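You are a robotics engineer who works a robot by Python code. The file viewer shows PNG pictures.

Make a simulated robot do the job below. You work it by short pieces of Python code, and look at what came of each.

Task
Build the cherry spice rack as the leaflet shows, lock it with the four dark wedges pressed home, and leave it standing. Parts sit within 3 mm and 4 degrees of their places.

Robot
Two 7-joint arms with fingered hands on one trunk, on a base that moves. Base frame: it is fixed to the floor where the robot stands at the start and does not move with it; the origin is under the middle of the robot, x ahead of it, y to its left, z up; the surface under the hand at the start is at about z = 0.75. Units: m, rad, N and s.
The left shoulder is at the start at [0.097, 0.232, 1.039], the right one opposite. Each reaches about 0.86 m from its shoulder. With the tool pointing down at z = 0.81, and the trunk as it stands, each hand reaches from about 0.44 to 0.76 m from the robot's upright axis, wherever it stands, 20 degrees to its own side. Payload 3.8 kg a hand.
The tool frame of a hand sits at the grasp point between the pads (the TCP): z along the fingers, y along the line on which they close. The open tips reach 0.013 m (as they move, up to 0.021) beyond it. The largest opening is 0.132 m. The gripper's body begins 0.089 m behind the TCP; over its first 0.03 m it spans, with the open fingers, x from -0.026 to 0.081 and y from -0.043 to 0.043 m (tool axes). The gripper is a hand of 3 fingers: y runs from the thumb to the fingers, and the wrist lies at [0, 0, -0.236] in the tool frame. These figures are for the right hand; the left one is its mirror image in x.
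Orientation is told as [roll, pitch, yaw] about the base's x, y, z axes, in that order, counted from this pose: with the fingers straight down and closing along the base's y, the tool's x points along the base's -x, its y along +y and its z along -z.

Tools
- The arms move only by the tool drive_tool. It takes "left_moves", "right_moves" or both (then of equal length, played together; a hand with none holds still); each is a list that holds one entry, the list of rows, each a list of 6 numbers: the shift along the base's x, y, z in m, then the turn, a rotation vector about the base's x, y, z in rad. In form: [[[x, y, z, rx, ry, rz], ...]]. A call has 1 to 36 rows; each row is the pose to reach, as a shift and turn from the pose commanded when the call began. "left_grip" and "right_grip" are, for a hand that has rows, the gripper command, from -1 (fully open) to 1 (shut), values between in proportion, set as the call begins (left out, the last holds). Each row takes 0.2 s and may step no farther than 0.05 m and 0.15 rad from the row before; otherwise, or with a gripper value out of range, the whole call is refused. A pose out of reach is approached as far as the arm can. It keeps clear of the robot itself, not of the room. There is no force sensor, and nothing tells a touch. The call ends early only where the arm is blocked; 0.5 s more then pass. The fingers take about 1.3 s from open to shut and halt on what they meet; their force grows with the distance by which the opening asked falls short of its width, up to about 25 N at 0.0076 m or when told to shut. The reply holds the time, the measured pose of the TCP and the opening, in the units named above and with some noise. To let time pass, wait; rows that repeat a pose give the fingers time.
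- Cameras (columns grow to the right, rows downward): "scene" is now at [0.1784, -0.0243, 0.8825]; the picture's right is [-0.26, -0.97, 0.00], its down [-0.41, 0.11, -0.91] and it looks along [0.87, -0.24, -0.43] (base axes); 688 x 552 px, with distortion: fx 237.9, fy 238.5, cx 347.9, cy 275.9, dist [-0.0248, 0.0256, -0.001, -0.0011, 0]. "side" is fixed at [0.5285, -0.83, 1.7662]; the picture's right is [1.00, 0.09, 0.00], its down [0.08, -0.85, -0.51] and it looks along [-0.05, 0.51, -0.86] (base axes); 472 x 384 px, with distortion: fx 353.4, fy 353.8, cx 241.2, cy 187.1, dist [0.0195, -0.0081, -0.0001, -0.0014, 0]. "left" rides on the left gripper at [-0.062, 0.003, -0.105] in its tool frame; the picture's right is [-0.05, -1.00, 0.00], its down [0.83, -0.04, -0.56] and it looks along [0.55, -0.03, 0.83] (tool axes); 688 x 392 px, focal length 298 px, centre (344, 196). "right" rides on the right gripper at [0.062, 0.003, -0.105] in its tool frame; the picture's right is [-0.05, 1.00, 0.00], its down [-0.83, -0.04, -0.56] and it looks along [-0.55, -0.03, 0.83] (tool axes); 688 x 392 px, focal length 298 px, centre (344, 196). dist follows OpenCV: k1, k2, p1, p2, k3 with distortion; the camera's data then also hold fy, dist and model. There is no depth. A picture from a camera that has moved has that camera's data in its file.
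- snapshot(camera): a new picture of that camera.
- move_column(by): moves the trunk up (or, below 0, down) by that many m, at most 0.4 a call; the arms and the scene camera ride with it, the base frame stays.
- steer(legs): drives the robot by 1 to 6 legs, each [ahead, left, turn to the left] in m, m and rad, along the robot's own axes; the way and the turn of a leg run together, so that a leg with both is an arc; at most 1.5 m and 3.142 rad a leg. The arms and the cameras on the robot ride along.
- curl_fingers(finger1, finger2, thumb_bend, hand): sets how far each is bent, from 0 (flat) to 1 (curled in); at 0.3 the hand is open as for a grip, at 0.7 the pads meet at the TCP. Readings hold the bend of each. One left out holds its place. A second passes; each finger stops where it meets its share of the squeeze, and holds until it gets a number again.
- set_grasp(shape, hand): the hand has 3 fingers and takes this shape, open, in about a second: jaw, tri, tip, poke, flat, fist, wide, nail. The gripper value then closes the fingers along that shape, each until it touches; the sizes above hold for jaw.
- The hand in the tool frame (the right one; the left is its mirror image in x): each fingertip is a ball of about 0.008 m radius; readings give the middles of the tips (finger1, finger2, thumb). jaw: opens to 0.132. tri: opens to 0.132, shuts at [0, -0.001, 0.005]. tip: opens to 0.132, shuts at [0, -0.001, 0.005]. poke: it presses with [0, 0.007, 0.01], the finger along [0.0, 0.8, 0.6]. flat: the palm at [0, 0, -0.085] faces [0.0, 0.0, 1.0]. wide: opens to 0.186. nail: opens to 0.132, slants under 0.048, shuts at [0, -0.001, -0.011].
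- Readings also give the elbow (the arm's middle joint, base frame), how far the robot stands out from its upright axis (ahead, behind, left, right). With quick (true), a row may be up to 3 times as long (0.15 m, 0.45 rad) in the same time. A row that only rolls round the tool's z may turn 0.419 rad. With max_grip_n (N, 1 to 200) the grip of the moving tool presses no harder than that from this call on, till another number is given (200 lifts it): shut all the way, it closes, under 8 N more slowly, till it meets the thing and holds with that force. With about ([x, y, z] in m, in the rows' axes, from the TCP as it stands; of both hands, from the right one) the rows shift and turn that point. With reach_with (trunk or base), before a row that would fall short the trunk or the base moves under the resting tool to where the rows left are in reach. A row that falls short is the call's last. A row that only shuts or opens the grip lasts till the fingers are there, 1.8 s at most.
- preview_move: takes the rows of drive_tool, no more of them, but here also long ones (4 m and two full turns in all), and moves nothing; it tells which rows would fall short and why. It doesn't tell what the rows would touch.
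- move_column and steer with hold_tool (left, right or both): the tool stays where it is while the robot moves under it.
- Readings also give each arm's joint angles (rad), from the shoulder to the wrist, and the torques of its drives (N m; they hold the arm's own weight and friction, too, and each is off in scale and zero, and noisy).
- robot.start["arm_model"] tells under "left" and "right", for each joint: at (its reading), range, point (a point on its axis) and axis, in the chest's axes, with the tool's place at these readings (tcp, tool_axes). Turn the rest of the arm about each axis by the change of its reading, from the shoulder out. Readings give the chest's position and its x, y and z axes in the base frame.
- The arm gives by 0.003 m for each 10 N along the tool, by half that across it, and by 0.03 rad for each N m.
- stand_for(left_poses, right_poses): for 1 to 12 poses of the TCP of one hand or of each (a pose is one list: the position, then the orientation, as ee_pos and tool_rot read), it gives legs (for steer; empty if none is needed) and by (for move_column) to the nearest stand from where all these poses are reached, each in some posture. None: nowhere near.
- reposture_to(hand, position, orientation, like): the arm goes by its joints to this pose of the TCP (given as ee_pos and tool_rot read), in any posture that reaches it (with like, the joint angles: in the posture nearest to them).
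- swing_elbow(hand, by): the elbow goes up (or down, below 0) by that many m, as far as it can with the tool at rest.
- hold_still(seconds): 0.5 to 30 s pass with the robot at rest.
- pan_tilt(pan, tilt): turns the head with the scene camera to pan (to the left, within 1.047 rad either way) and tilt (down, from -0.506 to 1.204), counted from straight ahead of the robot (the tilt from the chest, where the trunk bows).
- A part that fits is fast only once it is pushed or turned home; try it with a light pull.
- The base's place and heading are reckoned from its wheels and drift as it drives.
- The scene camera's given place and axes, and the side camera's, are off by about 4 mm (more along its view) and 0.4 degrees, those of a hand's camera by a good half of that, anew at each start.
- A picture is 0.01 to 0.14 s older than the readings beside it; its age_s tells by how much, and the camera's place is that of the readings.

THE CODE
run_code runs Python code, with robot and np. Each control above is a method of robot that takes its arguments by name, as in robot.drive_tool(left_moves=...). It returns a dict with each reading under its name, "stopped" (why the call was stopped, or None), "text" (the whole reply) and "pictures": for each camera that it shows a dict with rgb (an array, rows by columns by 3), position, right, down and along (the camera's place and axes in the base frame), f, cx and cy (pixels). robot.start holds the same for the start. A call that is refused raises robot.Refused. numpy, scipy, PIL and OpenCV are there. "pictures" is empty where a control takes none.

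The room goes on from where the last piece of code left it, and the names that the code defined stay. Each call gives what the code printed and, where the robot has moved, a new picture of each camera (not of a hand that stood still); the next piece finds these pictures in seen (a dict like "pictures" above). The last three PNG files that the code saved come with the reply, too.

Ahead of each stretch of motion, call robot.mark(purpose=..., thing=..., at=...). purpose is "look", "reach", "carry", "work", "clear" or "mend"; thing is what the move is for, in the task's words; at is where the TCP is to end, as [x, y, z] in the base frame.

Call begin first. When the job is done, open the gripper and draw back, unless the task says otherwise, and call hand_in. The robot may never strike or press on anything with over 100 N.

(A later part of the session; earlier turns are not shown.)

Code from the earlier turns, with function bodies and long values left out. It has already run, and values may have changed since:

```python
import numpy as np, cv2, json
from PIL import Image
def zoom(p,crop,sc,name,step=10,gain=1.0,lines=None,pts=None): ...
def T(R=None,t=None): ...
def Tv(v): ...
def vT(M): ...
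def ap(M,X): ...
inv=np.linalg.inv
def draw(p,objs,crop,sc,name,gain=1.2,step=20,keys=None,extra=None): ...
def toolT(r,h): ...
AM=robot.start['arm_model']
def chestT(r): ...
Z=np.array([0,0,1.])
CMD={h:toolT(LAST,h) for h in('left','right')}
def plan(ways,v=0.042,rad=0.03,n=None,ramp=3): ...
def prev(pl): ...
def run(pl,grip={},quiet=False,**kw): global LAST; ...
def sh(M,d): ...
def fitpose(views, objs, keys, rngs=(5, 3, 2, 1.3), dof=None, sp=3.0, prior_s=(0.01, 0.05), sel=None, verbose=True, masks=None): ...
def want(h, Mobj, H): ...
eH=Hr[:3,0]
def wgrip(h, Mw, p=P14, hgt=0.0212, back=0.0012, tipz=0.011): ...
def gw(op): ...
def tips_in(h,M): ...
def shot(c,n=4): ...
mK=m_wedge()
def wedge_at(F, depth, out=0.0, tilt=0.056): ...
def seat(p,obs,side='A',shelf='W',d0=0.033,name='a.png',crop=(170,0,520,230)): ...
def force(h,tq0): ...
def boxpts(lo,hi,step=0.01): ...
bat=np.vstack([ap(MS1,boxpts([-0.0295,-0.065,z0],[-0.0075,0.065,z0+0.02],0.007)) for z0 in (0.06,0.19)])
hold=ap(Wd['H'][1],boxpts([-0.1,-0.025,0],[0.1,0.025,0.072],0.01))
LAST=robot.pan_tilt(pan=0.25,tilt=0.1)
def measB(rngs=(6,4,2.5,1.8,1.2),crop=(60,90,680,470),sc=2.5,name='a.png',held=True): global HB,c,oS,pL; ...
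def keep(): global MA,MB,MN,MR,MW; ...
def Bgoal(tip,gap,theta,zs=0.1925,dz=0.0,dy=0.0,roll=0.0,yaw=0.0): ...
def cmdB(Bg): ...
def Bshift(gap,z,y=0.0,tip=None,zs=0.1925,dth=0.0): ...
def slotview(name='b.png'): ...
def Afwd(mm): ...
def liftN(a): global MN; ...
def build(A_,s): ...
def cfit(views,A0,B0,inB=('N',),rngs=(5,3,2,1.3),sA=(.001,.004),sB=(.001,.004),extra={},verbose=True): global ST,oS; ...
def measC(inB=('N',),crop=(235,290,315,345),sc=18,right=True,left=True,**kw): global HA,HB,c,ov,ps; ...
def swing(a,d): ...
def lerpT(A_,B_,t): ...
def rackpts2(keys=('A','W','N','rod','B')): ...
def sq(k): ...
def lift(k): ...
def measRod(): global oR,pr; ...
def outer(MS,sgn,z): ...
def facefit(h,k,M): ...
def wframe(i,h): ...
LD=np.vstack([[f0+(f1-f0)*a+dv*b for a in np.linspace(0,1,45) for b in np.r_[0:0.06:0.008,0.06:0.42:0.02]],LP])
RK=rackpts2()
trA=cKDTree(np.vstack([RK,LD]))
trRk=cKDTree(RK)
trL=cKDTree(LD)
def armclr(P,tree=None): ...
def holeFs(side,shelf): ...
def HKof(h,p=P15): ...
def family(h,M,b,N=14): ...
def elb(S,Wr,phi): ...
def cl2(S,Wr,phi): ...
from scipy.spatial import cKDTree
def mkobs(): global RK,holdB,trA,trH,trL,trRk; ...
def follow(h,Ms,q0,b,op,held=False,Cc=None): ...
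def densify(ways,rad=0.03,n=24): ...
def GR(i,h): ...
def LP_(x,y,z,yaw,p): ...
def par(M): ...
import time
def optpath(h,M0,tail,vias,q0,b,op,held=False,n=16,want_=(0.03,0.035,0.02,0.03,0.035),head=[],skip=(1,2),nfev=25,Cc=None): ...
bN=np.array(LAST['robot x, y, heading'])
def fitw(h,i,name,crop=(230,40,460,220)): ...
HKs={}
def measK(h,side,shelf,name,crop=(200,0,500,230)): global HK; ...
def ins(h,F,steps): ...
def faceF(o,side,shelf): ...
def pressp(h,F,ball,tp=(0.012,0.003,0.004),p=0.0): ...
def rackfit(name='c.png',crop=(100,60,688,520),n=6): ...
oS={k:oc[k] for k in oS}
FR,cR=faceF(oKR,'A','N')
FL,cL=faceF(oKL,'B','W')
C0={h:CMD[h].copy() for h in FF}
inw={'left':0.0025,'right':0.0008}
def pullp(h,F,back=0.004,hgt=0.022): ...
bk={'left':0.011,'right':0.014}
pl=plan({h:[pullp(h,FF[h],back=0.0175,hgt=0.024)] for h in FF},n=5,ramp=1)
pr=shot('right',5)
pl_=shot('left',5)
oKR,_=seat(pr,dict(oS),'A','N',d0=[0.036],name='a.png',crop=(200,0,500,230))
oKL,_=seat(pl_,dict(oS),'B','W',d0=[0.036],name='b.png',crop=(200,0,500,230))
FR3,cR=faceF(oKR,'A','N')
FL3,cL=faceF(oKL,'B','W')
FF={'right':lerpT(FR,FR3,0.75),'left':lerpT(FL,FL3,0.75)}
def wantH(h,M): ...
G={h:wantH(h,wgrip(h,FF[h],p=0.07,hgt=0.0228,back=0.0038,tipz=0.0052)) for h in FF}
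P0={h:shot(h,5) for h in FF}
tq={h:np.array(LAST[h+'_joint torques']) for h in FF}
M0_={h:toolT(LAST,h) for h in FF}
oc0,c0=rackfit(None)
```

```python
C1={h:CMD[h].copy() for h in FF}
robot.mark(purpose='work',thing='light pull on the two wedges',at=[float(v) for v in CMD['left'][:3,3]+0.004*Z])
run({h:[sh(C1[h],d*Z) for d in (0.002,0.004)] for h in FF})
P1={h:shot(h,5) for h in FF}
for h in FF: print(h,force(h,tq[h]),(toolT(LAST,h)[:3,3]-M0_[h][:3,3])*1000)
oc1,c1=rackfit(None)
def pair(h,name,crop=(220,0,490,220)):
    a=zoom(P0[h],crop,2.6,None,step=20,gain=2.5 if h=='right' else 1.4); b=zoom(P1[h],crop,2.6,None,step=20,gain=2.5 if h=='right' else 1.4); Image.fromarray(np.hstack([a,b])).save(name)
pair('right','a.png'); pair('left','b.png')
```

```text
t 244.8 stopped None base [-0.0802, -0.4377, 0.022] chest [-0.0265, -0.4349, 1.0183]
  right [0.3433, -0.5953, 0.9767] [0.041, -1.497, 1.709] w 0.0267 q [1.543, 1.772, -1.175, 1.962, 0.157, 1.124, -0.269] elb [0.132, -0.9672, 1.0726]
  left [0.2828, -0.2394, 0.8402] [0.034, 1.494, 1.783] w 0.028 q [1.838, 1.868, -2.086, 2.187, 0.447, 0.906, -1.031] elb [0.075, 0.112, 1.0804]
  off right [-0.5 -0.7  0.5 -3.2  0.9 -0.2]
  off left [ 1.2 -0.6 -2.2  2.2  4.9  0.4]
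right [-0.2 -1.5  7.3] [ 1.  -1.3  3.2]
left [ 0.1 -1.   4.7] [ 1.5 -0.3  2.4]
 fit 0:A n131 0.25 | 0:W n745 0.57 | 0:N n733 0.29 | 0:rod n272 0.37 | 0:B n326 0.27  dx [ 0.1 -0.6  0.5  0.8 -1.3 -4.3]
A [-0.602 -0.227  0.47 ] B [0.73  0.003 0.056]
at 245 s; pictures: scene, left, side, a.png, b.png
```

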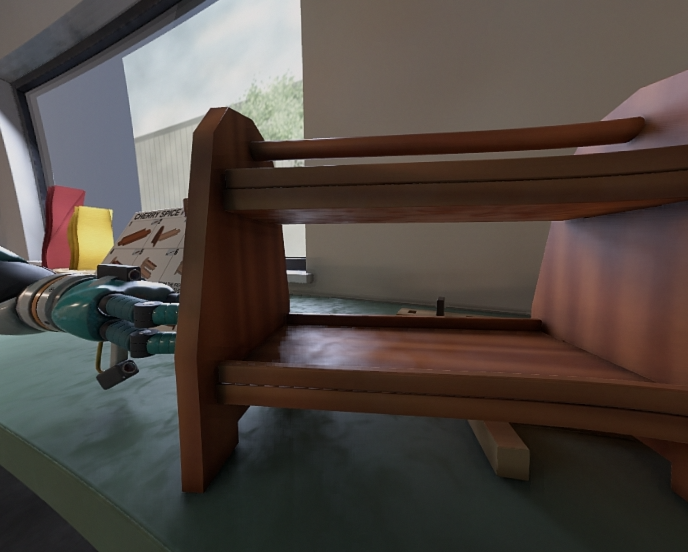

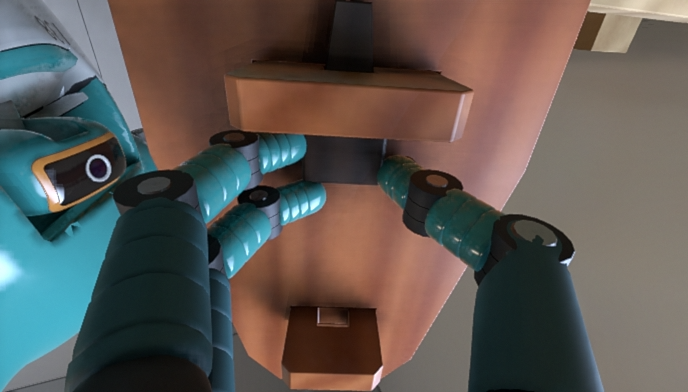

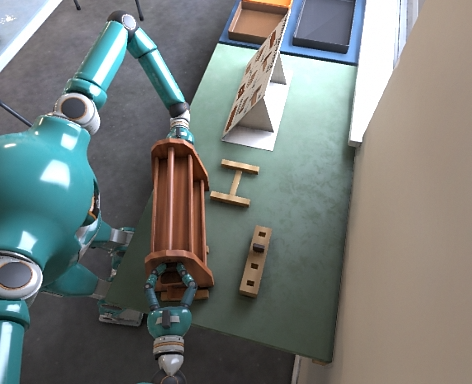

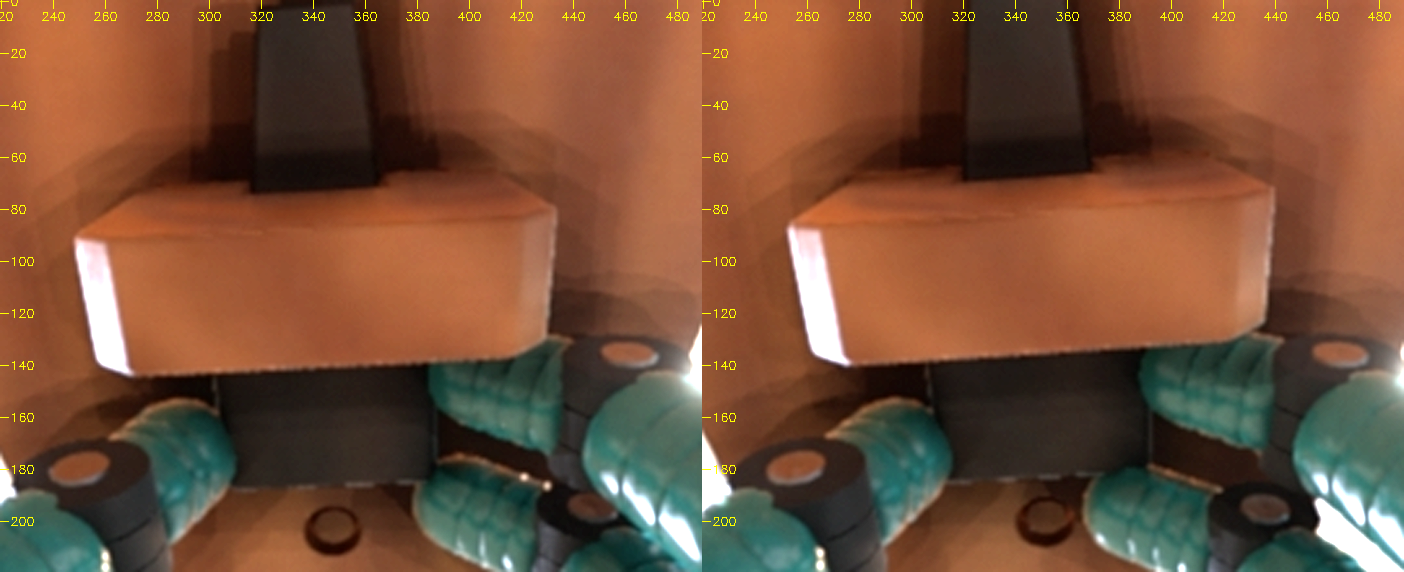

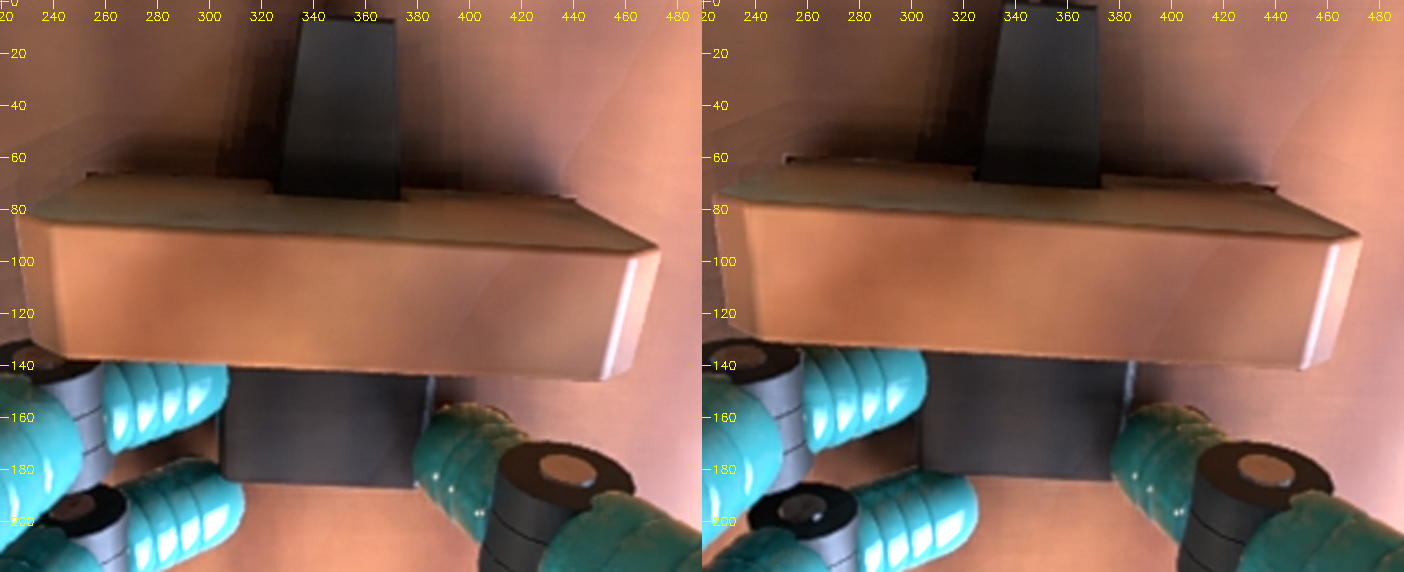

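```python
oS={k:oc0[k] for k in oS}; keep()
def mkobs():
    global RK,trRk,trL,trA,trH
    RK=rackpts2()
    for sd,sf in WIN: RK=np.vstack([RK,ap(wedge_at(holeFs(sd,sf),0.036,tilt=0),boxpts([-.006,-.016,0],[.006,.016,.029],.006)),ap(wedge_at(holeFs(sd,sf),0.036,tilt=0),boxpts([-.005,-.008,-.0365],[.005,.008,0],.006))])
    trRk=cKDTree(RK); trL=cKDTree(LD); trA=cKDTree(np.vstack([RK,LD])); trH=cKDTree(np.vstack([hold[hold[:,2]<0.795],bat]))
WIN=[('A','W'),('A','N'),('B','W')]; mkobs()
Cc=chestT(LAST); K1=wframe(1,'left')@T(None,[-0.001,0.0012,-0.0009]); g1=K1@inv(HKof('left')); pg1=sh(g1,0.008*eH+0.016*Z)
FBl=holeFs('B','W'); FBu=holeFs('B','N'); dB=FBl[:3,0]
hd=[sh(CMD['left'],-0.002*Z-0.003*dB),sh(CMD['left'],-0.035*dB+0.012*Z)]
vias=[[0.35,-0.175,0.885,0.35,0.15],[0.438,-0.19,0.90,0.53,0.1],[0.52,-0.33,0.889,0.55,0.2],[0.535,-0.42,0.865,0.15,0.36]]
t0=time.time()
W3,xv3=optpath('left',CMD['left'],[pg1],vias,LAST['left_joint angles'],bN,0.052,head=hd,n=22,nfev=14,skip=(3,1),Cc=Cc,want_=(0.03,0.035,0.022,0.035,0.035))
print(xv3); o3=follow('left',densify(W3+[g1],n=26),LAST['left_joint angles'],bN,0.052,Cc=Cc); print(o3); print(time.time()-t0)
```

```text
[[ 0.353 -0.177  0.877  0.374  0.089]
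 [ 0.434 -0.192  0.893  0.53   0.105]
 [ 0.515 -0.32   0.885  0.451  0.22 ]
 [ 0.533 -0.4    0.856  0.131  0.274]]
[[ 0.002  0.125  0.017  0.167  0.138  0.     0.     1.84   1.875 -2.085  2.195  0.443  0.904 -1.033  0.076  0.113  1.08 ]
 [ 0.012  0.119  0.023  0.167  0.147  0.     0.     1.844  1.928 -2.085  2.168  0.391  0.963 -0.975  0.06   0.115  1.085]
 [ 0.021  0.111  0.031  0.167  0.151  0.     0.     1.855  1.962 -2.072  2.143  0.382  0.986 -0.929  0.05   0.116  1.088]
 [ 0.029  0.101  0.038  0.167  0.15   0.     0.     1.871  1.974 -2.057  2.119  0.405  0.976 -0.898  0.047  0.116  1.09 ]
 [ 0.033  0.089  0.044  0.167  0.146  0.     0.     1.888  1.974 -2.041  2.095  0.443  0.947 -0.877  0.048  0.115  1.09 ]
 [ 0.04   0.077  0.051  0.167  0.141  0.     0.     1.907  1.966 -2.025  2.074  0.483  0.91  -0.86   0.05   0.115  1.09 ]
 [ 0.036  0.066  0.056  0.167  0.134  0.     0.     1.926  1.947 -2.009  2.059  0.529  0.86  -0.852  0.057  0.114  1.09 ]
 [ 0.03   0.055  0.062  0.167  0.124  0.     0.     1.946  1.918 -1.993  2.047  0.583  0.801 -0.855  0.067  0.113  1.089]
 [ 0.032  0.047  0.066  0.167  0.114  0.     0.     1.965  1.884 -1.977  2.034  0.64   0.74  -0.865  0.078  0.111  1.088]
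 [ 0.033  0.043  0.062  0.167  0.102  0.     0.     1.982  1.842 -1.96   2.022  0.688  0.682 -0.875  0.092  0.108  1.086]
 [ 0.032  0.042  0.054  0.164  0.089  0.     0.     1.998  1.79  -1.943  2.011  0.719  0.628 -0.88   0.108  0.104  1.085]
 [ 0.028  0.046  0.051  0.148  0.075  0.     0.     2.014  1.731 -1.928  1.998  0.738  0.579 -0.877  0.127  0.098  1.083]
 [ 0.034  0.05   0.052  0.135  0.061  0.     0.     2.029  1.669 -1.914  1.978  0.753  0.534 -0.87   0.146  0.091  1.081]
 [ 0.044  0.046  0.052  0.123  0.049  0.     0.     2.046  1.605 -1.902  1.952  0.763  0.494 -0.857  0.165  0.082  1.08 ]
 [ 0.055  0.039  0.055  0.115  0.042  0.     0.     2.064  1.54  -1.894  1.92   0.769  0.458 -0.839  0.184  0.071  1.079]
 [ 0.063  0.035  0.061  0.109  0.038  0.     0.     2.086  1.472 -1.898  1.877  0.758  0.441 -0.807  0.202  0.059  1.079]
 [ 0.069  0.035  0.066  0.105  0.037  0.     0.     2.115  1.401 -1.923  1.818  0.721  0.463 -0.757  0.221  0.044  1.08 ]
 [ 0.078  0.036  0.059  0.105  0.037  0.     0.     2.144  1.324 -1.96   1.744  0.671  0.52  -0.7    0.239  0.027  1.08 ]
 [ 0.087  0.044  0.049  0.106  0.038  0.     0.     2.163  1.245 -1.992  1.661  0.626  0.589 -0.649  0.257  0.008  1.08 ]
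 [ 0.09   0.057  0.04   0.105  0.039  0.     0.     2.175  1.164 -2.016  1.571  0.587  0.662 -0.604  0.273 -0.012  1.078]
 [ 0.092  0.073  0.032  0.101  0.042  0.     0.     2.176  1.084 -2.033  1.472  0.554  0.745 -0.567  0.288 -0.033  1.074]
 [ 0.095  0.089  0.028  0.097  0.044  0.     0.     2.166  1.006 -2.043  1.364  0.525  0.838 -0.537  0.3   -0.053  1.067]
 [ 0.099  0.106  0.028  0.088  0.048  0.     0.     2.148  0.929 -2.047  1.244  0.499  0.941 -0.512  0.311 -0.073  1.056]
 [ 0.103  0.12   0.027  0.072  0.054  0.     0.     2.124  0.846 -2.048  1.109  0.475  1.05  -0.487  0.321 -0.096  1.043]
 [ 0.107  0.133  0.018  0.052  0.064  0.     0.     2.094  0.763 -2.046  0.973  0.457  1.148 -0.469  0.328 -0.118  1.028]
 [ 0.105  0.14   0.004  0.035  0.074  0.     0.     2.059  0.699 -2.042  0.883  0.452  1.191 -0.471  0.332 -0.135  1.011]]
28.978169441223145
at 245 s; pictures: none, as the robot has not moved
```

```python
dA=holeFs('A','N')[:3,0]
robot.mark(purpose='clear',thing='the two pressed wedges',at=[float(v) for v in hd[1][:3,3]])
run({'left':[sh(CMD['left'],-0.003*Z-0.001*dB)],'right':[sh(CMD['right'],-0.003*Z-0.001*dA)]},grip={'left':gw(0.05),'right':gw(0.05)},quiet=True)
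WL=[sh(CMD['left'],-0.018*dB+0.003*Z)]+W3[2:]
WR=[sh(CMD['right'],-0.03*dA+0.003*Z),sh(CMD['right'],-0.11*dA+0.02*Z)]
pl=plan({'left':WL},v=0.032,rad=0.025); n=len(pl['left'])
pr_=plan({'right':WR},n=10); pl['right']=pr_['right']+[pr_['right'][-1]]*(n-10)
oL=follow('left',pl['left'],LAST['left_joint angles'],bN,0.052,Cc=Cc); oR=follow('right',pl['right'],LAST['right_joint angles'],bN,0.052,Cc=Cc)
print(n,oL[:,:5].T,oR[:,:6].min(0),oR[:,5].max())
assert oL[4:,0].min()>0.022 and oL[:,4].min()>0.025 and oL[:,5].max()<0.002
robot.mark(purpose='reach',thing='last dark wedge',at=[float(v) for v in pg1[:3,3]])
run(pl)
```

```text
21 [[0.004 0.011 0.023 0.031 0.04  0.035 0.03  0.034 0.031 0.03  0.042 0.057 0.066 0.077 0.088 0.091 0.095 0.1   0.104 0.108 0.109]
 [0.122 0.118 0.11  0.094 0.079 0.064 0.05  0.043 0.042 0.05  0.047 0.038 0.035 0.036 0.046 0.065 0.087 0.109 0.123 0.134 0.138]
 [0.015 0.022 0.032 0.041 0.05  0.057 0.064 0.063 0.053 0.051 0.052 0.056 0.064 0.061 0.047 0.036 0.028 0.029 0.026 0.02  0.018]
 [0.167 0.167 0.167 0.167 0.167 0.167 0.167 0.167 0.161 0.141 0.125 0.114 0.107 0.105 0.106 0.103 0.098 0.085 0.066 0.051 0.044]
 [0.14  0.147 0.151 0.148 0.142 0.132 0.119 0.104 0.086 0.067 0.05  0.041 0.038 0.038 0.038 0.041 0.044 0.049 0.057 0.064 0.068]] [0.005 0.532 0.148 0.18  0.703 0.   ] 0.00012456728954040314
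t 251.4 stopped None base [-0.0802, -0.4377, 0.022] chest [-0.0291, -0.4344, 1.0222]
  left [0.547, -0.4443, 0.8283] [-0.003, 1.306, 1.409] w 0.0509 q [2.075, 0.721, -2.049, 0.892, 0.452, 1.206, -0.457] elb [0.3302, -0.1305, 1.0226]
  right [0.3623, -0.7038, 0.9942] [-0.014, -1.5, 1.764] w 0.0496 q [1.478, 1.833, -1.162, 1.648, 0.166, 1.501, -0.264] elb [0.1138, -0.9745, 1.083]
  off left [ 1.   1.  -1.4  2.8 -1.3  2.7]
  off right [-0.9  0.   1.   0.4 -2.5 -0. ]
at 251 s; pictures: scene, right, left, side
```

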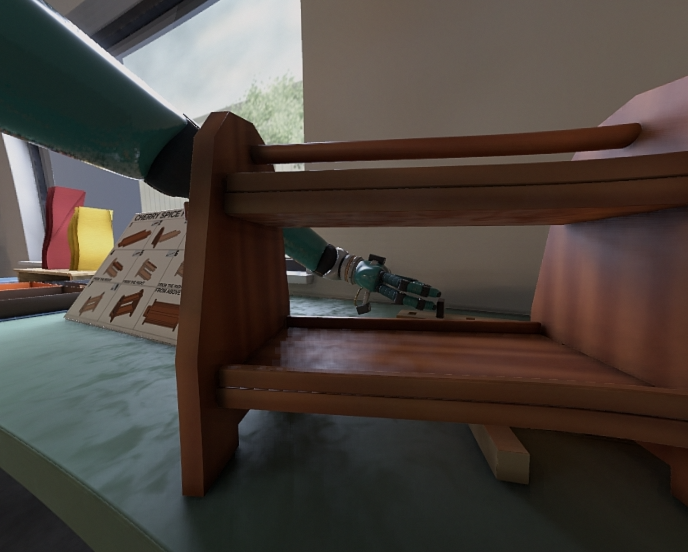

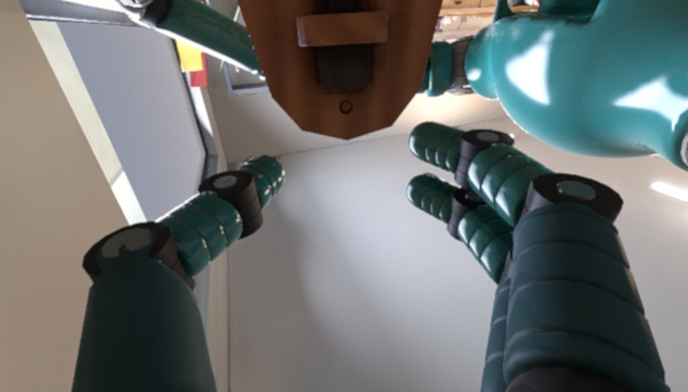

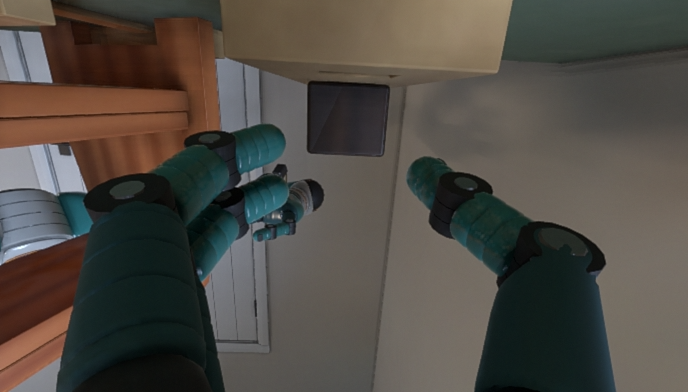

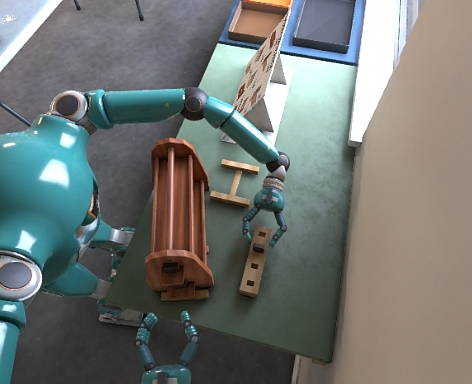

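```python
K1m=fitw('left',1,'b.png',crop=(200,20,520,220))
oc,c=rackfit()
```

```text
fit 0:K n99 0.23 | 0:H n157 0.31  dx [-3.5  1.7 -1.1 -0.8  1.8  1.9]
left wedge in own nominal frame [-3.5  1.7 -1.1 -0.8  1.8  1.9]
 fit 0:K n100 0.19  dx [-0.5 -0.   0.  -1.2  0.   0.1]
left wedge alone [-4.   1.7 -1.1 -2.   1.8  2. ]
 fit 0:A n127 0.16 | 0:W n738 0.73 | 0:N n719 0.25 | 0:rod n270 0.31 | 0:B n345 0.29  dx [ 0.  -0.1 -0.   0.2 -0.4 -0.9]
A [-0.141 -0.032 -0.041] B [ 0.135  0.016 -0.18 ]
at 251 s; pictures: b.png, c.png
```

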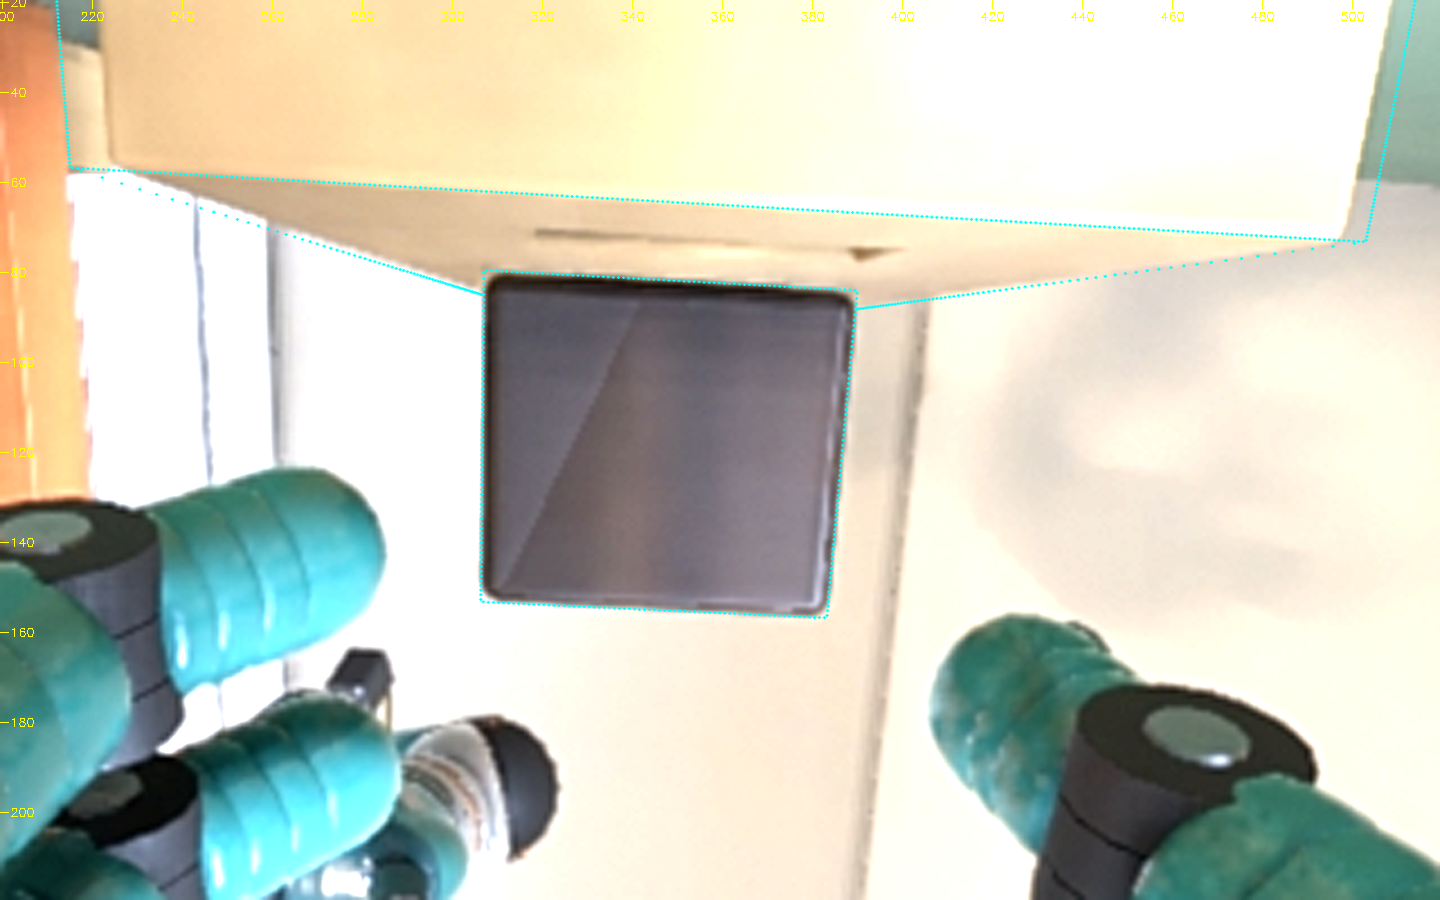

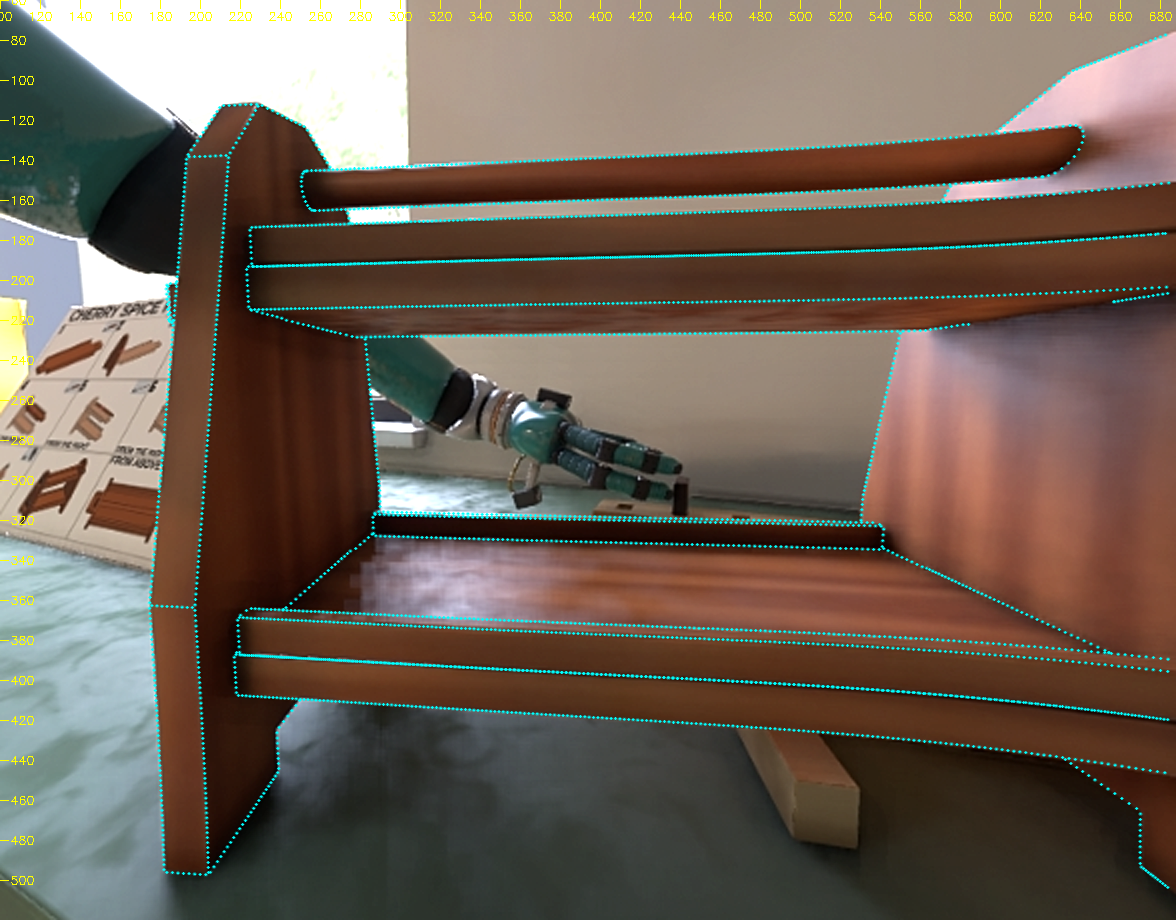

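```python
K1=wframe(1,'left')@T(None,[-0.002,0.0017,-0.0011]); gL=want('left',K1,HKof('left'))
robot.mark(purpose='reach',thing='last dark wedge',at=[float(v) for v in gL[:3,3]])
run(plan({'left':[gL]},n=4,ramp=1),quiet=True); t_=tips_in('left',K1); print(t_)
if abs(t_[2,0]+1)<2.5 and abs(t_[2,2]-20.8)<2.5 and abs(t_[0,1]+t_[2,1])<6:
    run({'left':[CMD['left'].copy()]},grip={'left':1},max_grip_n=12); print(tips_in('left',K1))
    if 0.026<LAST['left_grip_width']<0.033:
        robot.mark(purpose='carry',thing='last dark wedge',at=[float(v) for v in CMD['left'][:3,3]+0.054*Z])
        run({'left':[sh(CMD['left'],d*Z) for d in (0.005,0.015,0.029,0.044,0.054)]})
        h='left'; p=shot(h,5); o=fitpose([p],{'K':(mK,toolT(LAST,h)@HKof(h))},['K'],rngs=(6,4,2,1.3),dof=[[.002,.002,.002,.03,.03,.01]])
        HKs[h]=inv(toolT(LAST,h))@o['K'][1]; print(h,'in-hand change',(vT(inv(HKof(h))@HKs[h])*1000).round(1)); draw(p,o,(270,0,430,210),5,'a.png',gain=2)
```

```text
[[ -3.7 -34.7   8.3]
 [  3.4 -34.8  31.1]
 [ -1.3  32.   21.2]]
t 254.3 stopped None base [-0.0802, -0.4377, 0.022] chest [-0.0291, -0.4344, 1.0222]
  left [0.5436, -0.453, 0.8131] [-0.005, 1.307, 1.408] w 0.0316 q [2.047, 0.693, -2.039, 0.869, 0.449, 1.196, -0.471] elb [0.3299, -0.1343, 1.0102]
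  off left [-0.8  0.3 -1.8  4.6 -2.9  6.3]
[[ -3.1 -26.1   8.6]
 [  2.9 -24.9  31.7]
 [ -2.2  21.   21.2]]
t 255.7 stopped None base [-0.0802, -0.4377, 0.022] chest [-0.0278, -0.4357, 1.0211]
  left [0.5444, -0.4518, 0.8685] [-0.001, 1.307, 1.405] w 0.0316 q [2.166, 0.759, -2.065, 0.967, 0.461, 1.185, -0.41] elb [0.3291, -0.1253, 1.0527]
  off left [ 0.   1.5 -0.4  4.8 -1.8 -0.5]
 fit 0:K n154 0.33  dx [ -0.7   0.3   0.8   2.4 -10.3   0.2]
left in-hand change [ -0.7   0.3   0.8   2.4 -10.3   0.2]
at 256 s; pictures: scene, left, side, a.png
```

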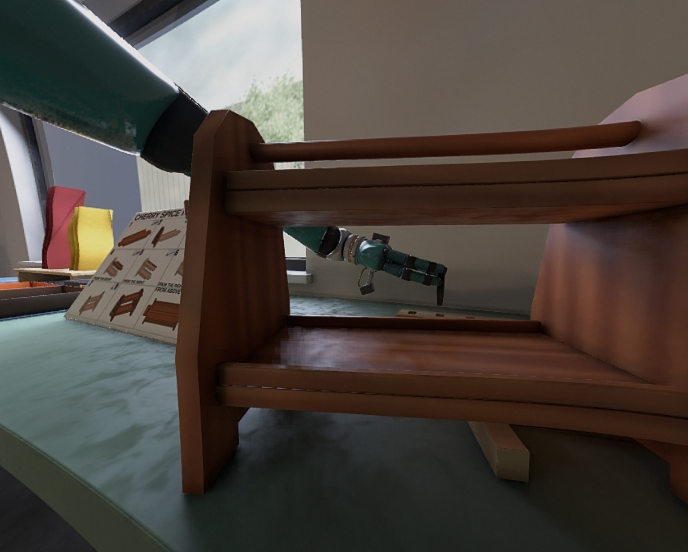

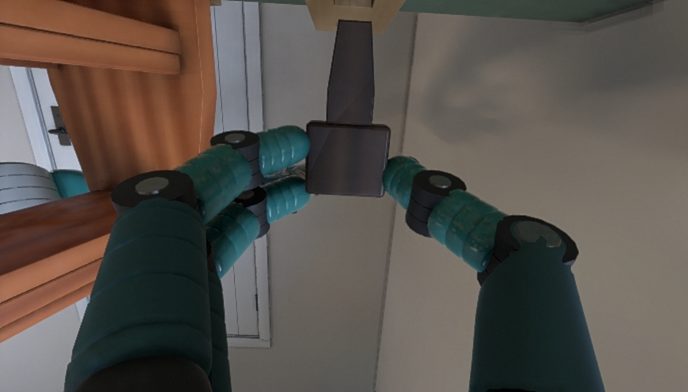

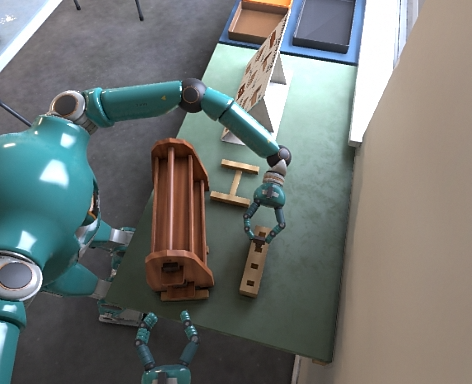

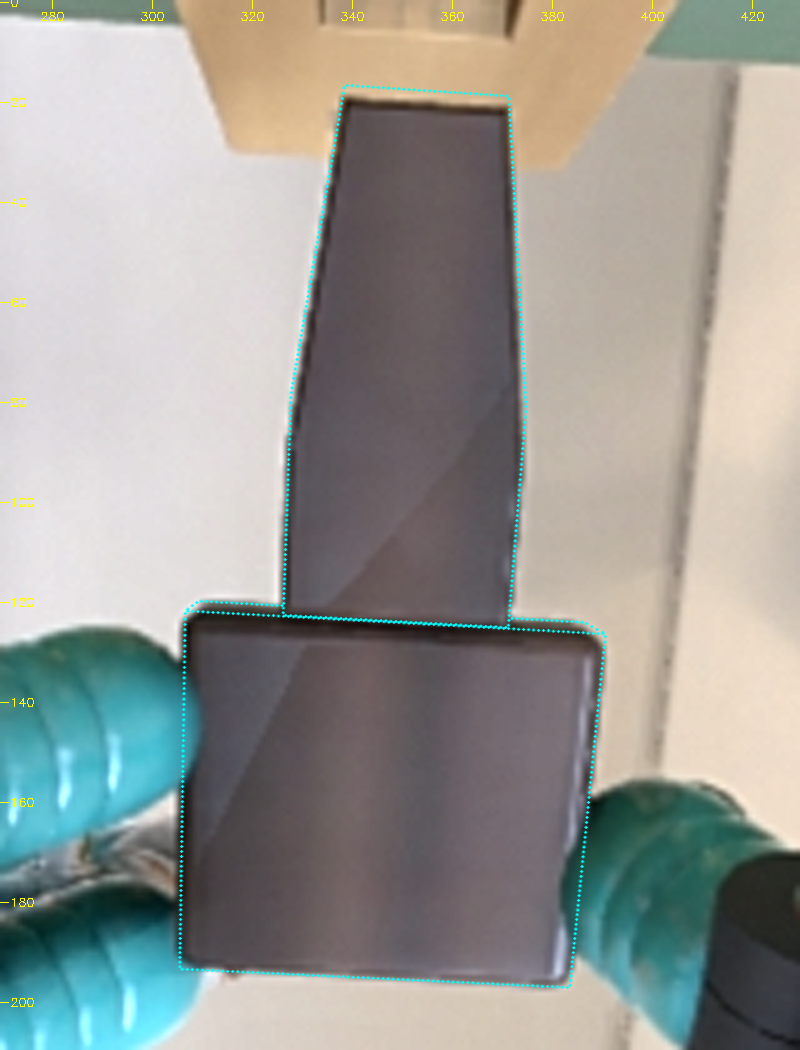

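```python
oS={k:oc[k] for k in oS}; keep(); mkobs(); FBu=faceF(oS,'B','N')[0]; dB=FBu[:3,0]
HKs['left']=HKof('left')@Tv([-0.0003,0.0003,0.0009,0.002,-0.010,0])
preL=wedge_at(FBu,-0.008,out=0.005)@inv(HKs['left']); Cc=chestT(LAST)
vias=[[0.53,-0.39,0.90,0.1,0.3],[0.49,-0.30,0.95,0.4,0.25],[0.41,-0.205,1.0,0.42,0.22],[0.34,-0.19,1.02,0.27,0.22]]
t0=time.time()
W4,xv4=optpath('left',CMD['left'],[sh(preL,-0.025*dB+0.005*Z),preL],vias,LAST['left_joint angles'],bN,0.033,held=True,n=20,nfev=14,skip=(1,3),Cc=Cc,want_=(0.032,0.04,0.022,0.04,0.04))
pl=plan({'left':W4[1:]},v=0.032,rad=0.025)
print(xv4); o4=follow('left',pl['left'],LAST['left_joint angles'],bN,0.033,True,Cc=Cc); print(o4); prev(pl)
```

```text
[[ 0.525 -0.392  0.902  0.108  0.297]
 [ 0.489 -0.299  0.955  0.368  0.268]
 [ 0.412 -0.214  1.009  0.426  0.2  ]
 [ 0.344 -0.193  1.03   0.339  0.167]]
[[ 0.115  0.136  0.021  0.067  0.071  0.     0.     2.176  0.791 -2.065  1.023  0.468  1.144 -0.42   0.325 -0.117  1.058]
 [ 0.113  0.118  0.027  0.081  0.064  0.     0.     2.206  0.867 -2.073  1.144  0.478  1.059 -0.434  0.317 -0.096  1.072]
 [ 0.111  0.092  0.036  0.096  0.055  0.     0.     2.25   0.974 -2.085  1.305  0.493  0.939 -0.45   0.302 -0.068  1.09 ]
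 [ 0.108  0.067  0.048  0.107  0.05   0.     0.     2.299  1.09  -2.101  1.466  0.509  0.814 -0.462  0.282 -0.038  1.108]
 [ 0.1    0.047  0.062  0.115  0.045  0.     0.     2.343  1.205 -2.117  1.599  0.52   0.72  -0.47   0.259 -0.01   1.12 ]
 [ 0.09   0.038  0.083  0.123  0.041  0.     0.     2.387  1.32  -2.137  1.712  0.523  0.651 -0.471  0.232  0.016  1.129]
 [ 0.077  0.046  0.108  0.128  0.049  0.     0.     2.441  1.433 -2.165  1.809  0.513  0.59  -0.456  0.203  0.039  1.135]
 [ 0.065  0.064  0.124  0.137  0.067  0.     0.     2.507  1.542 -2.207  1.89   0.479  0.548 -0.421  0.173  0.059  1.138]
 [ 0.049  0.084  0.137  0.145  0.09   0.     0.     2.585  1.648 -2.261  1.952  0.407  0.548 -0.361  0.143  0.075  1.137]
 [ 0.037  0.087  0.151  0.157  0.115  0.     0.     2.678  1.759 -2.321  2.     0.294  0.564 -0.264  0.111  0.091  1.13 ]
 [ 0.032  0.092  0.165  0.174  0.142  0.     0.     2.773  1.885 -2.362  2.039  0.13   0.59  -0.116  0.077  0.104  1.113]
 [ 0.035  0.104  0.179  0.176  0.168  0.     0.     2.829  2.018 -2.345  2.072 -0.052  0.64   0.055  0.045  0.114  1.09 ]
 [ 0.034  0.12   0.193  0.175  0.191  0.     0.     2.828  2.131 -2.279  2.108 -0.168  0.721  0.169  0.017  0.119  1.068]
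 [ 0.033  0.138  0.203  0.175  0.213  0.     0.     2.811  2.226 -2.209  2.143 -0.226  0.812  0.237 -0.007  0.12   1.05 ]
 [ 0.032  0.161  0.21   0.175  0.23   0.     0.     2.792  2.292 -2.155  2.182 -0.259  0.895  0.275 -0.024  0.118  1.039]
 [ 0.015  0.185  0.213  0.175  0.242  0.     0.     2.774  2.336 -2.118  2.231 -0.283  0.968  0.297 -0.037  0.117  1.033]
 [ 0.011  0.197  0.21   0.175  0.246  0.     0.     2.767  2.347 -2.109  2.275 -0.293  0.98   0.305 -0.04   0.116  1.031]
 [ 0.008  0.199  0.207  0.175  0.243  0.     0.     2.769  2.33  -2.123  2.306 -0.295  0.942  0.302 -0.036  0.117  1.034]
 [ 0.006  0.199  0.206  0.175  0.241  0.     0.     2.771  2.316 -2.134  2.319 -0.294  0.915  0.298 -0.032  0.118  1.036]]
19 rows: every row is in reach
left fingertips at the last pose, as now bent (base frame): [[0.257, -0.24, 1.002], [0.257, -0.245, 1.025], [0.302, -0.232, 1.014]]
at 256 s; pictures: scene, side
```

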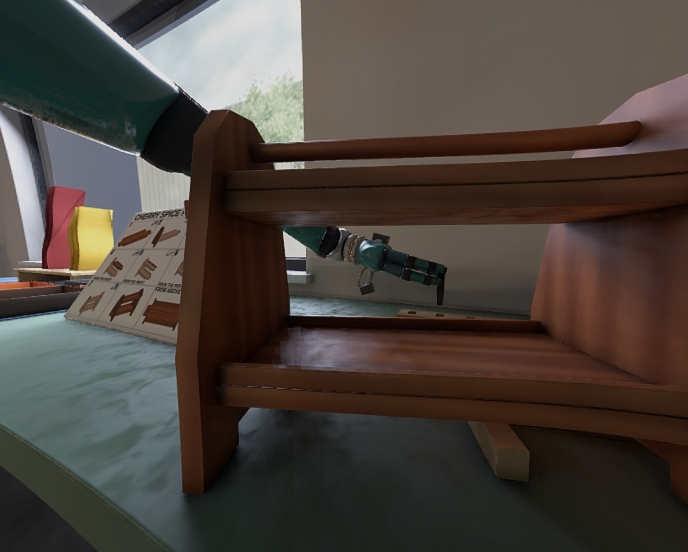

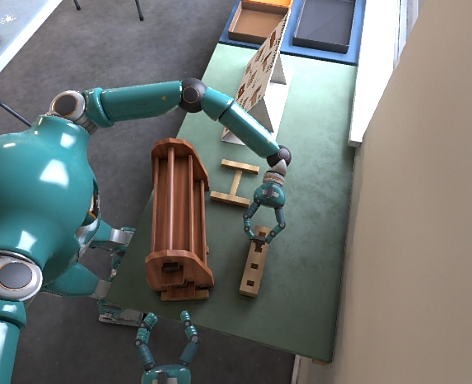

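```python
print(np.array(AM['left']['range']).T)
robot.mark(purpose='carry',thing='last dark wedge to the upper tenon hole',at=[float(v) for v in preL[:3,3]])
run(pl)
pL,oL_,FL=measK('left','B','N','b.png',crop=(170,0,520,240))
print('hole shift',(vT(inv(FBu)@FL)*1000).round(1),(vT(inv(FBu)@faceF(oL_,'B','N')[0])*1000).round(1))
oc,c=rackfit(None)
```

```text
[[-1.152 -0.401 -2.566  0.035 -2.862 -2.007 -3.002]
 [ 2.967  2.566  2.566  2.513  2.862  2.007  3.002]]
t 259.9 stopped None base [-0.0802, -0.4377, 0.022] chest [-0.0279, -0.4358, 1.0195]
  left [0.2777, -0.2335, 1.0144] [0.009, 1.347, 1.75] w 0.0312 q [2.496, 2.267, -1.922, 2.325, -0.148, 0.899, 0.162] elb [-0.0351, 0.1169, 1.0671]
  off left [-1.   0.5 -0.7  4.1  3.9 -5. ]
 fit 0:B n176 0.18 | 0:N n26 0.37 | 0:K n163 0.27  dx [ 0.6 -1.   0.4  1.8  1.4 -0.3  0.   0.1  0.   7.6 -3.4  0.1]
tip in hole frame [-5.4 -2.1  6.8] [ 0.36 -3.05 -0.26] in-hand change [ 0.   0.1  0.   7.6 -3.4  0.1]
hole shift [-0.9  1.4  0.4 -1.8 -1.4 -0.3] [-0.9  1.4  0.4 -1.8 -1.4 -0.3]
 fit 0:A n130 0.15 | 0:W n753 0.57 | 0:N n744 0.27 | 0:rod n270 0.26 | 0:B n327 0.29  dx [-0.1  0.3  0.   0.2  0.5  0.7]
A [0.259 0.127 0.023] B [0.05  0.091 0.179]
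at 260 s; pictures: scene, left, side, b.png
```

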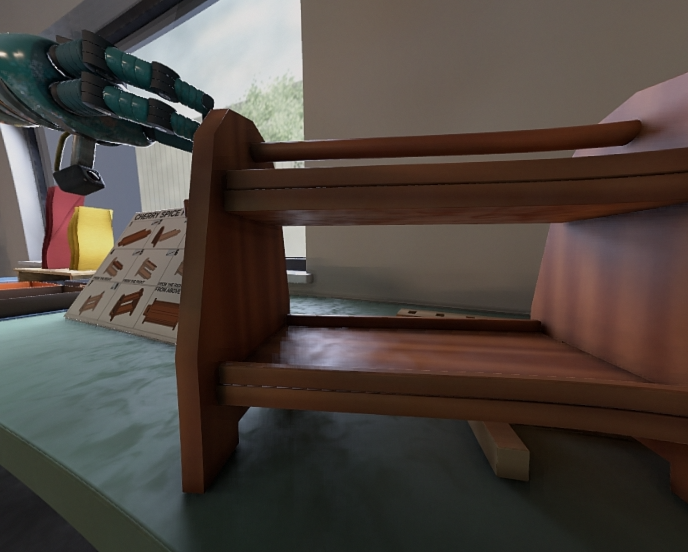

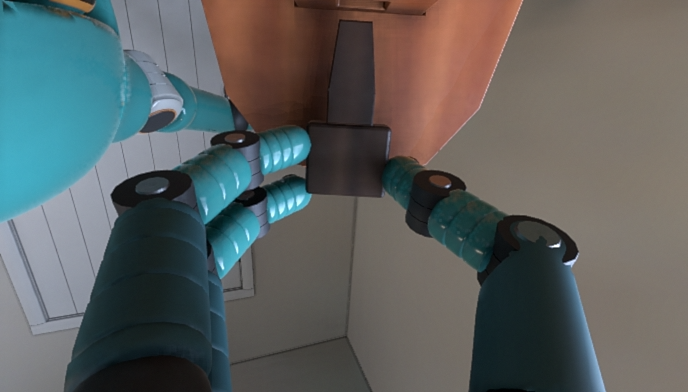

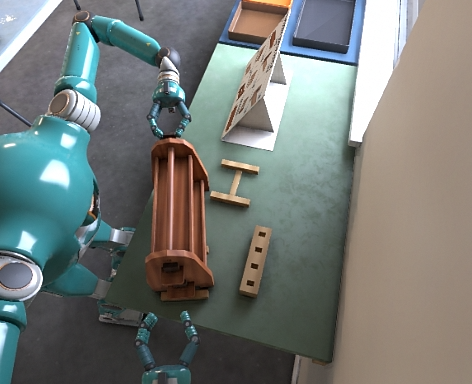

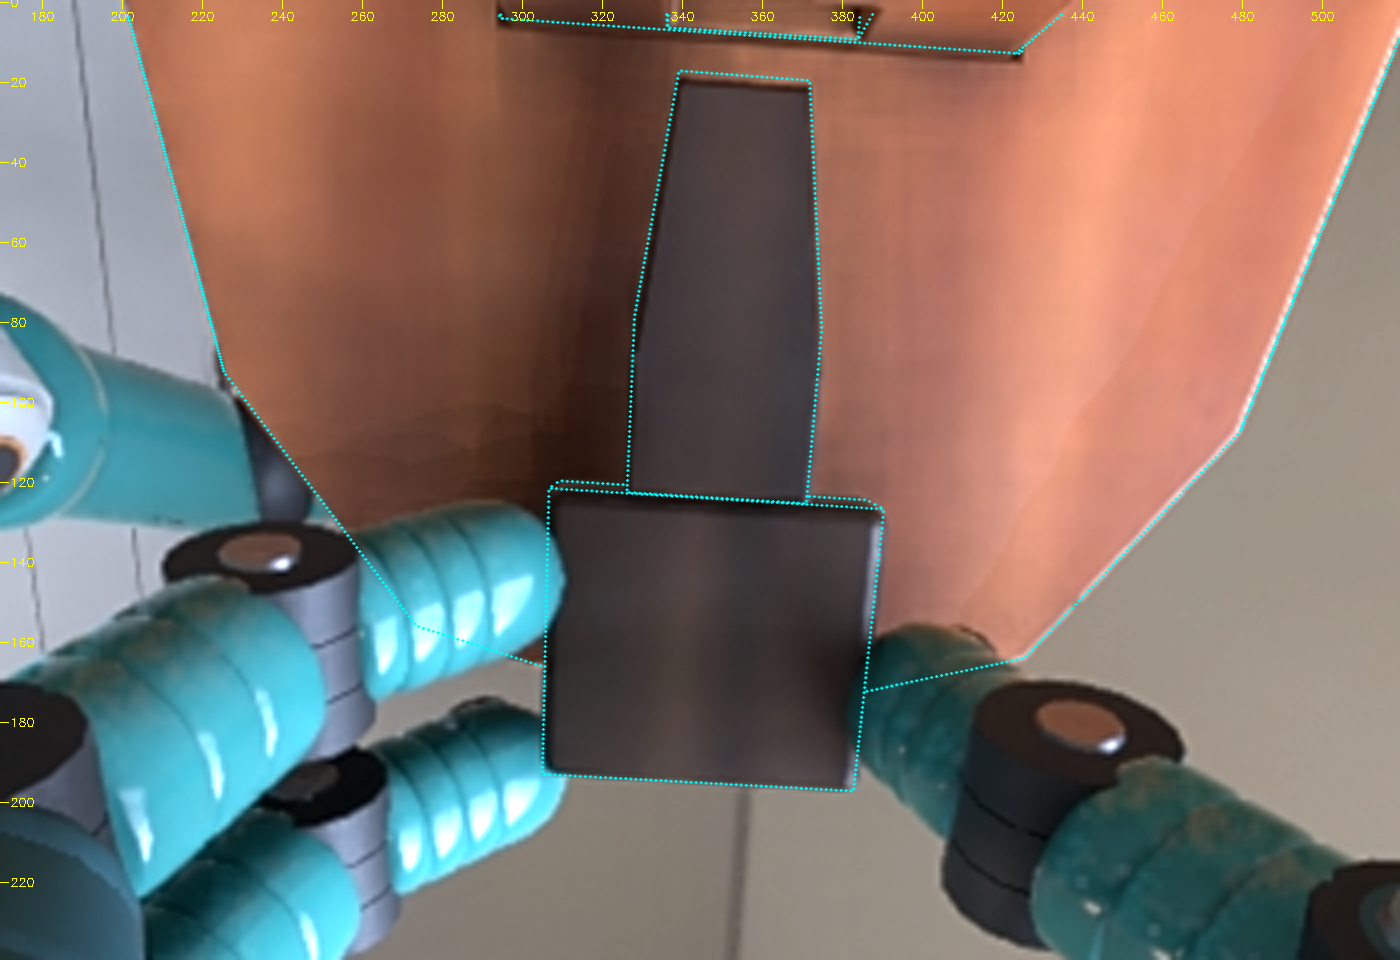

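```python
HKs['left']=inv(toolT(LAST,'left'))@oL_['K'][1]; FL_=sh(FL,0.0003*FL[:3,0])
st=[(-0.0055,0.003,0.065),(-0.004,0.001,0.08),(-0.001,0.0004,0.095),(0.003,0.0004,0.105),(0.007,0.0005,0.115),(0.010,0.0005,0.12)]
tq={'left':np.array(LAST['left_joint torques'])}
pl={'left':ins('left',FL_,st)}
robot.mark(purpose='carry',thing='last dark wedge into the tenon hole',at=[float(v) for v in pl['left'][-1][:3,3]])
run(pl); print(force('left',tq['left']))
pL,oL_,FL=measK('left','B','N','b.png',crop=(170,0,520,240)); print(tips_in('left',FL))
print('hole shift',(vT(inv(FBu)@FL)*1000).round(1))
```

```text
t 261.6 stopped None base [-0.0802, -0.4377, 0.022] chest [-0.0279, -0.4358, 1.0195]
  left [0.2816, -0.2366, 0.9981] [0.008, 1.415, 1.757] w 0.0312 q [2.501, 2.257, -2.051, 2.328, -0.068, 0.86, -0.012] elb [-0.0296, 0.1153, 1.0649]
  off left [ 0.1 -0.5  0.4  4.1 -3.4 -0.9]
[ 1.5 -3.6 -0.1]
 fit 0:B n197 0.13 | 0:N n148 0.29 | 0:K n132 0.25  dx [-0.2 -1.   0.4  1.3  2.5 -2.7 -0.   0.  -0.  -1.6 -1.5  0.1]
tip in hole frame [ 1.6  1.3 -8.7] [ 0.28 -6.97  0.34] in-hand change [-0.   0.  -0.  -1.6 -1.5  0.1]
[[ -7.4 -22.1  34.8]
 [ -3.8 -22.5  58.9]
 [ -7.8  23.3  47.7]]
hole shift [-0.3  1.3  0.3 -1.3 -2.5 -2.7]
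at 262 s; pictures: scene, left, side, b.png
```

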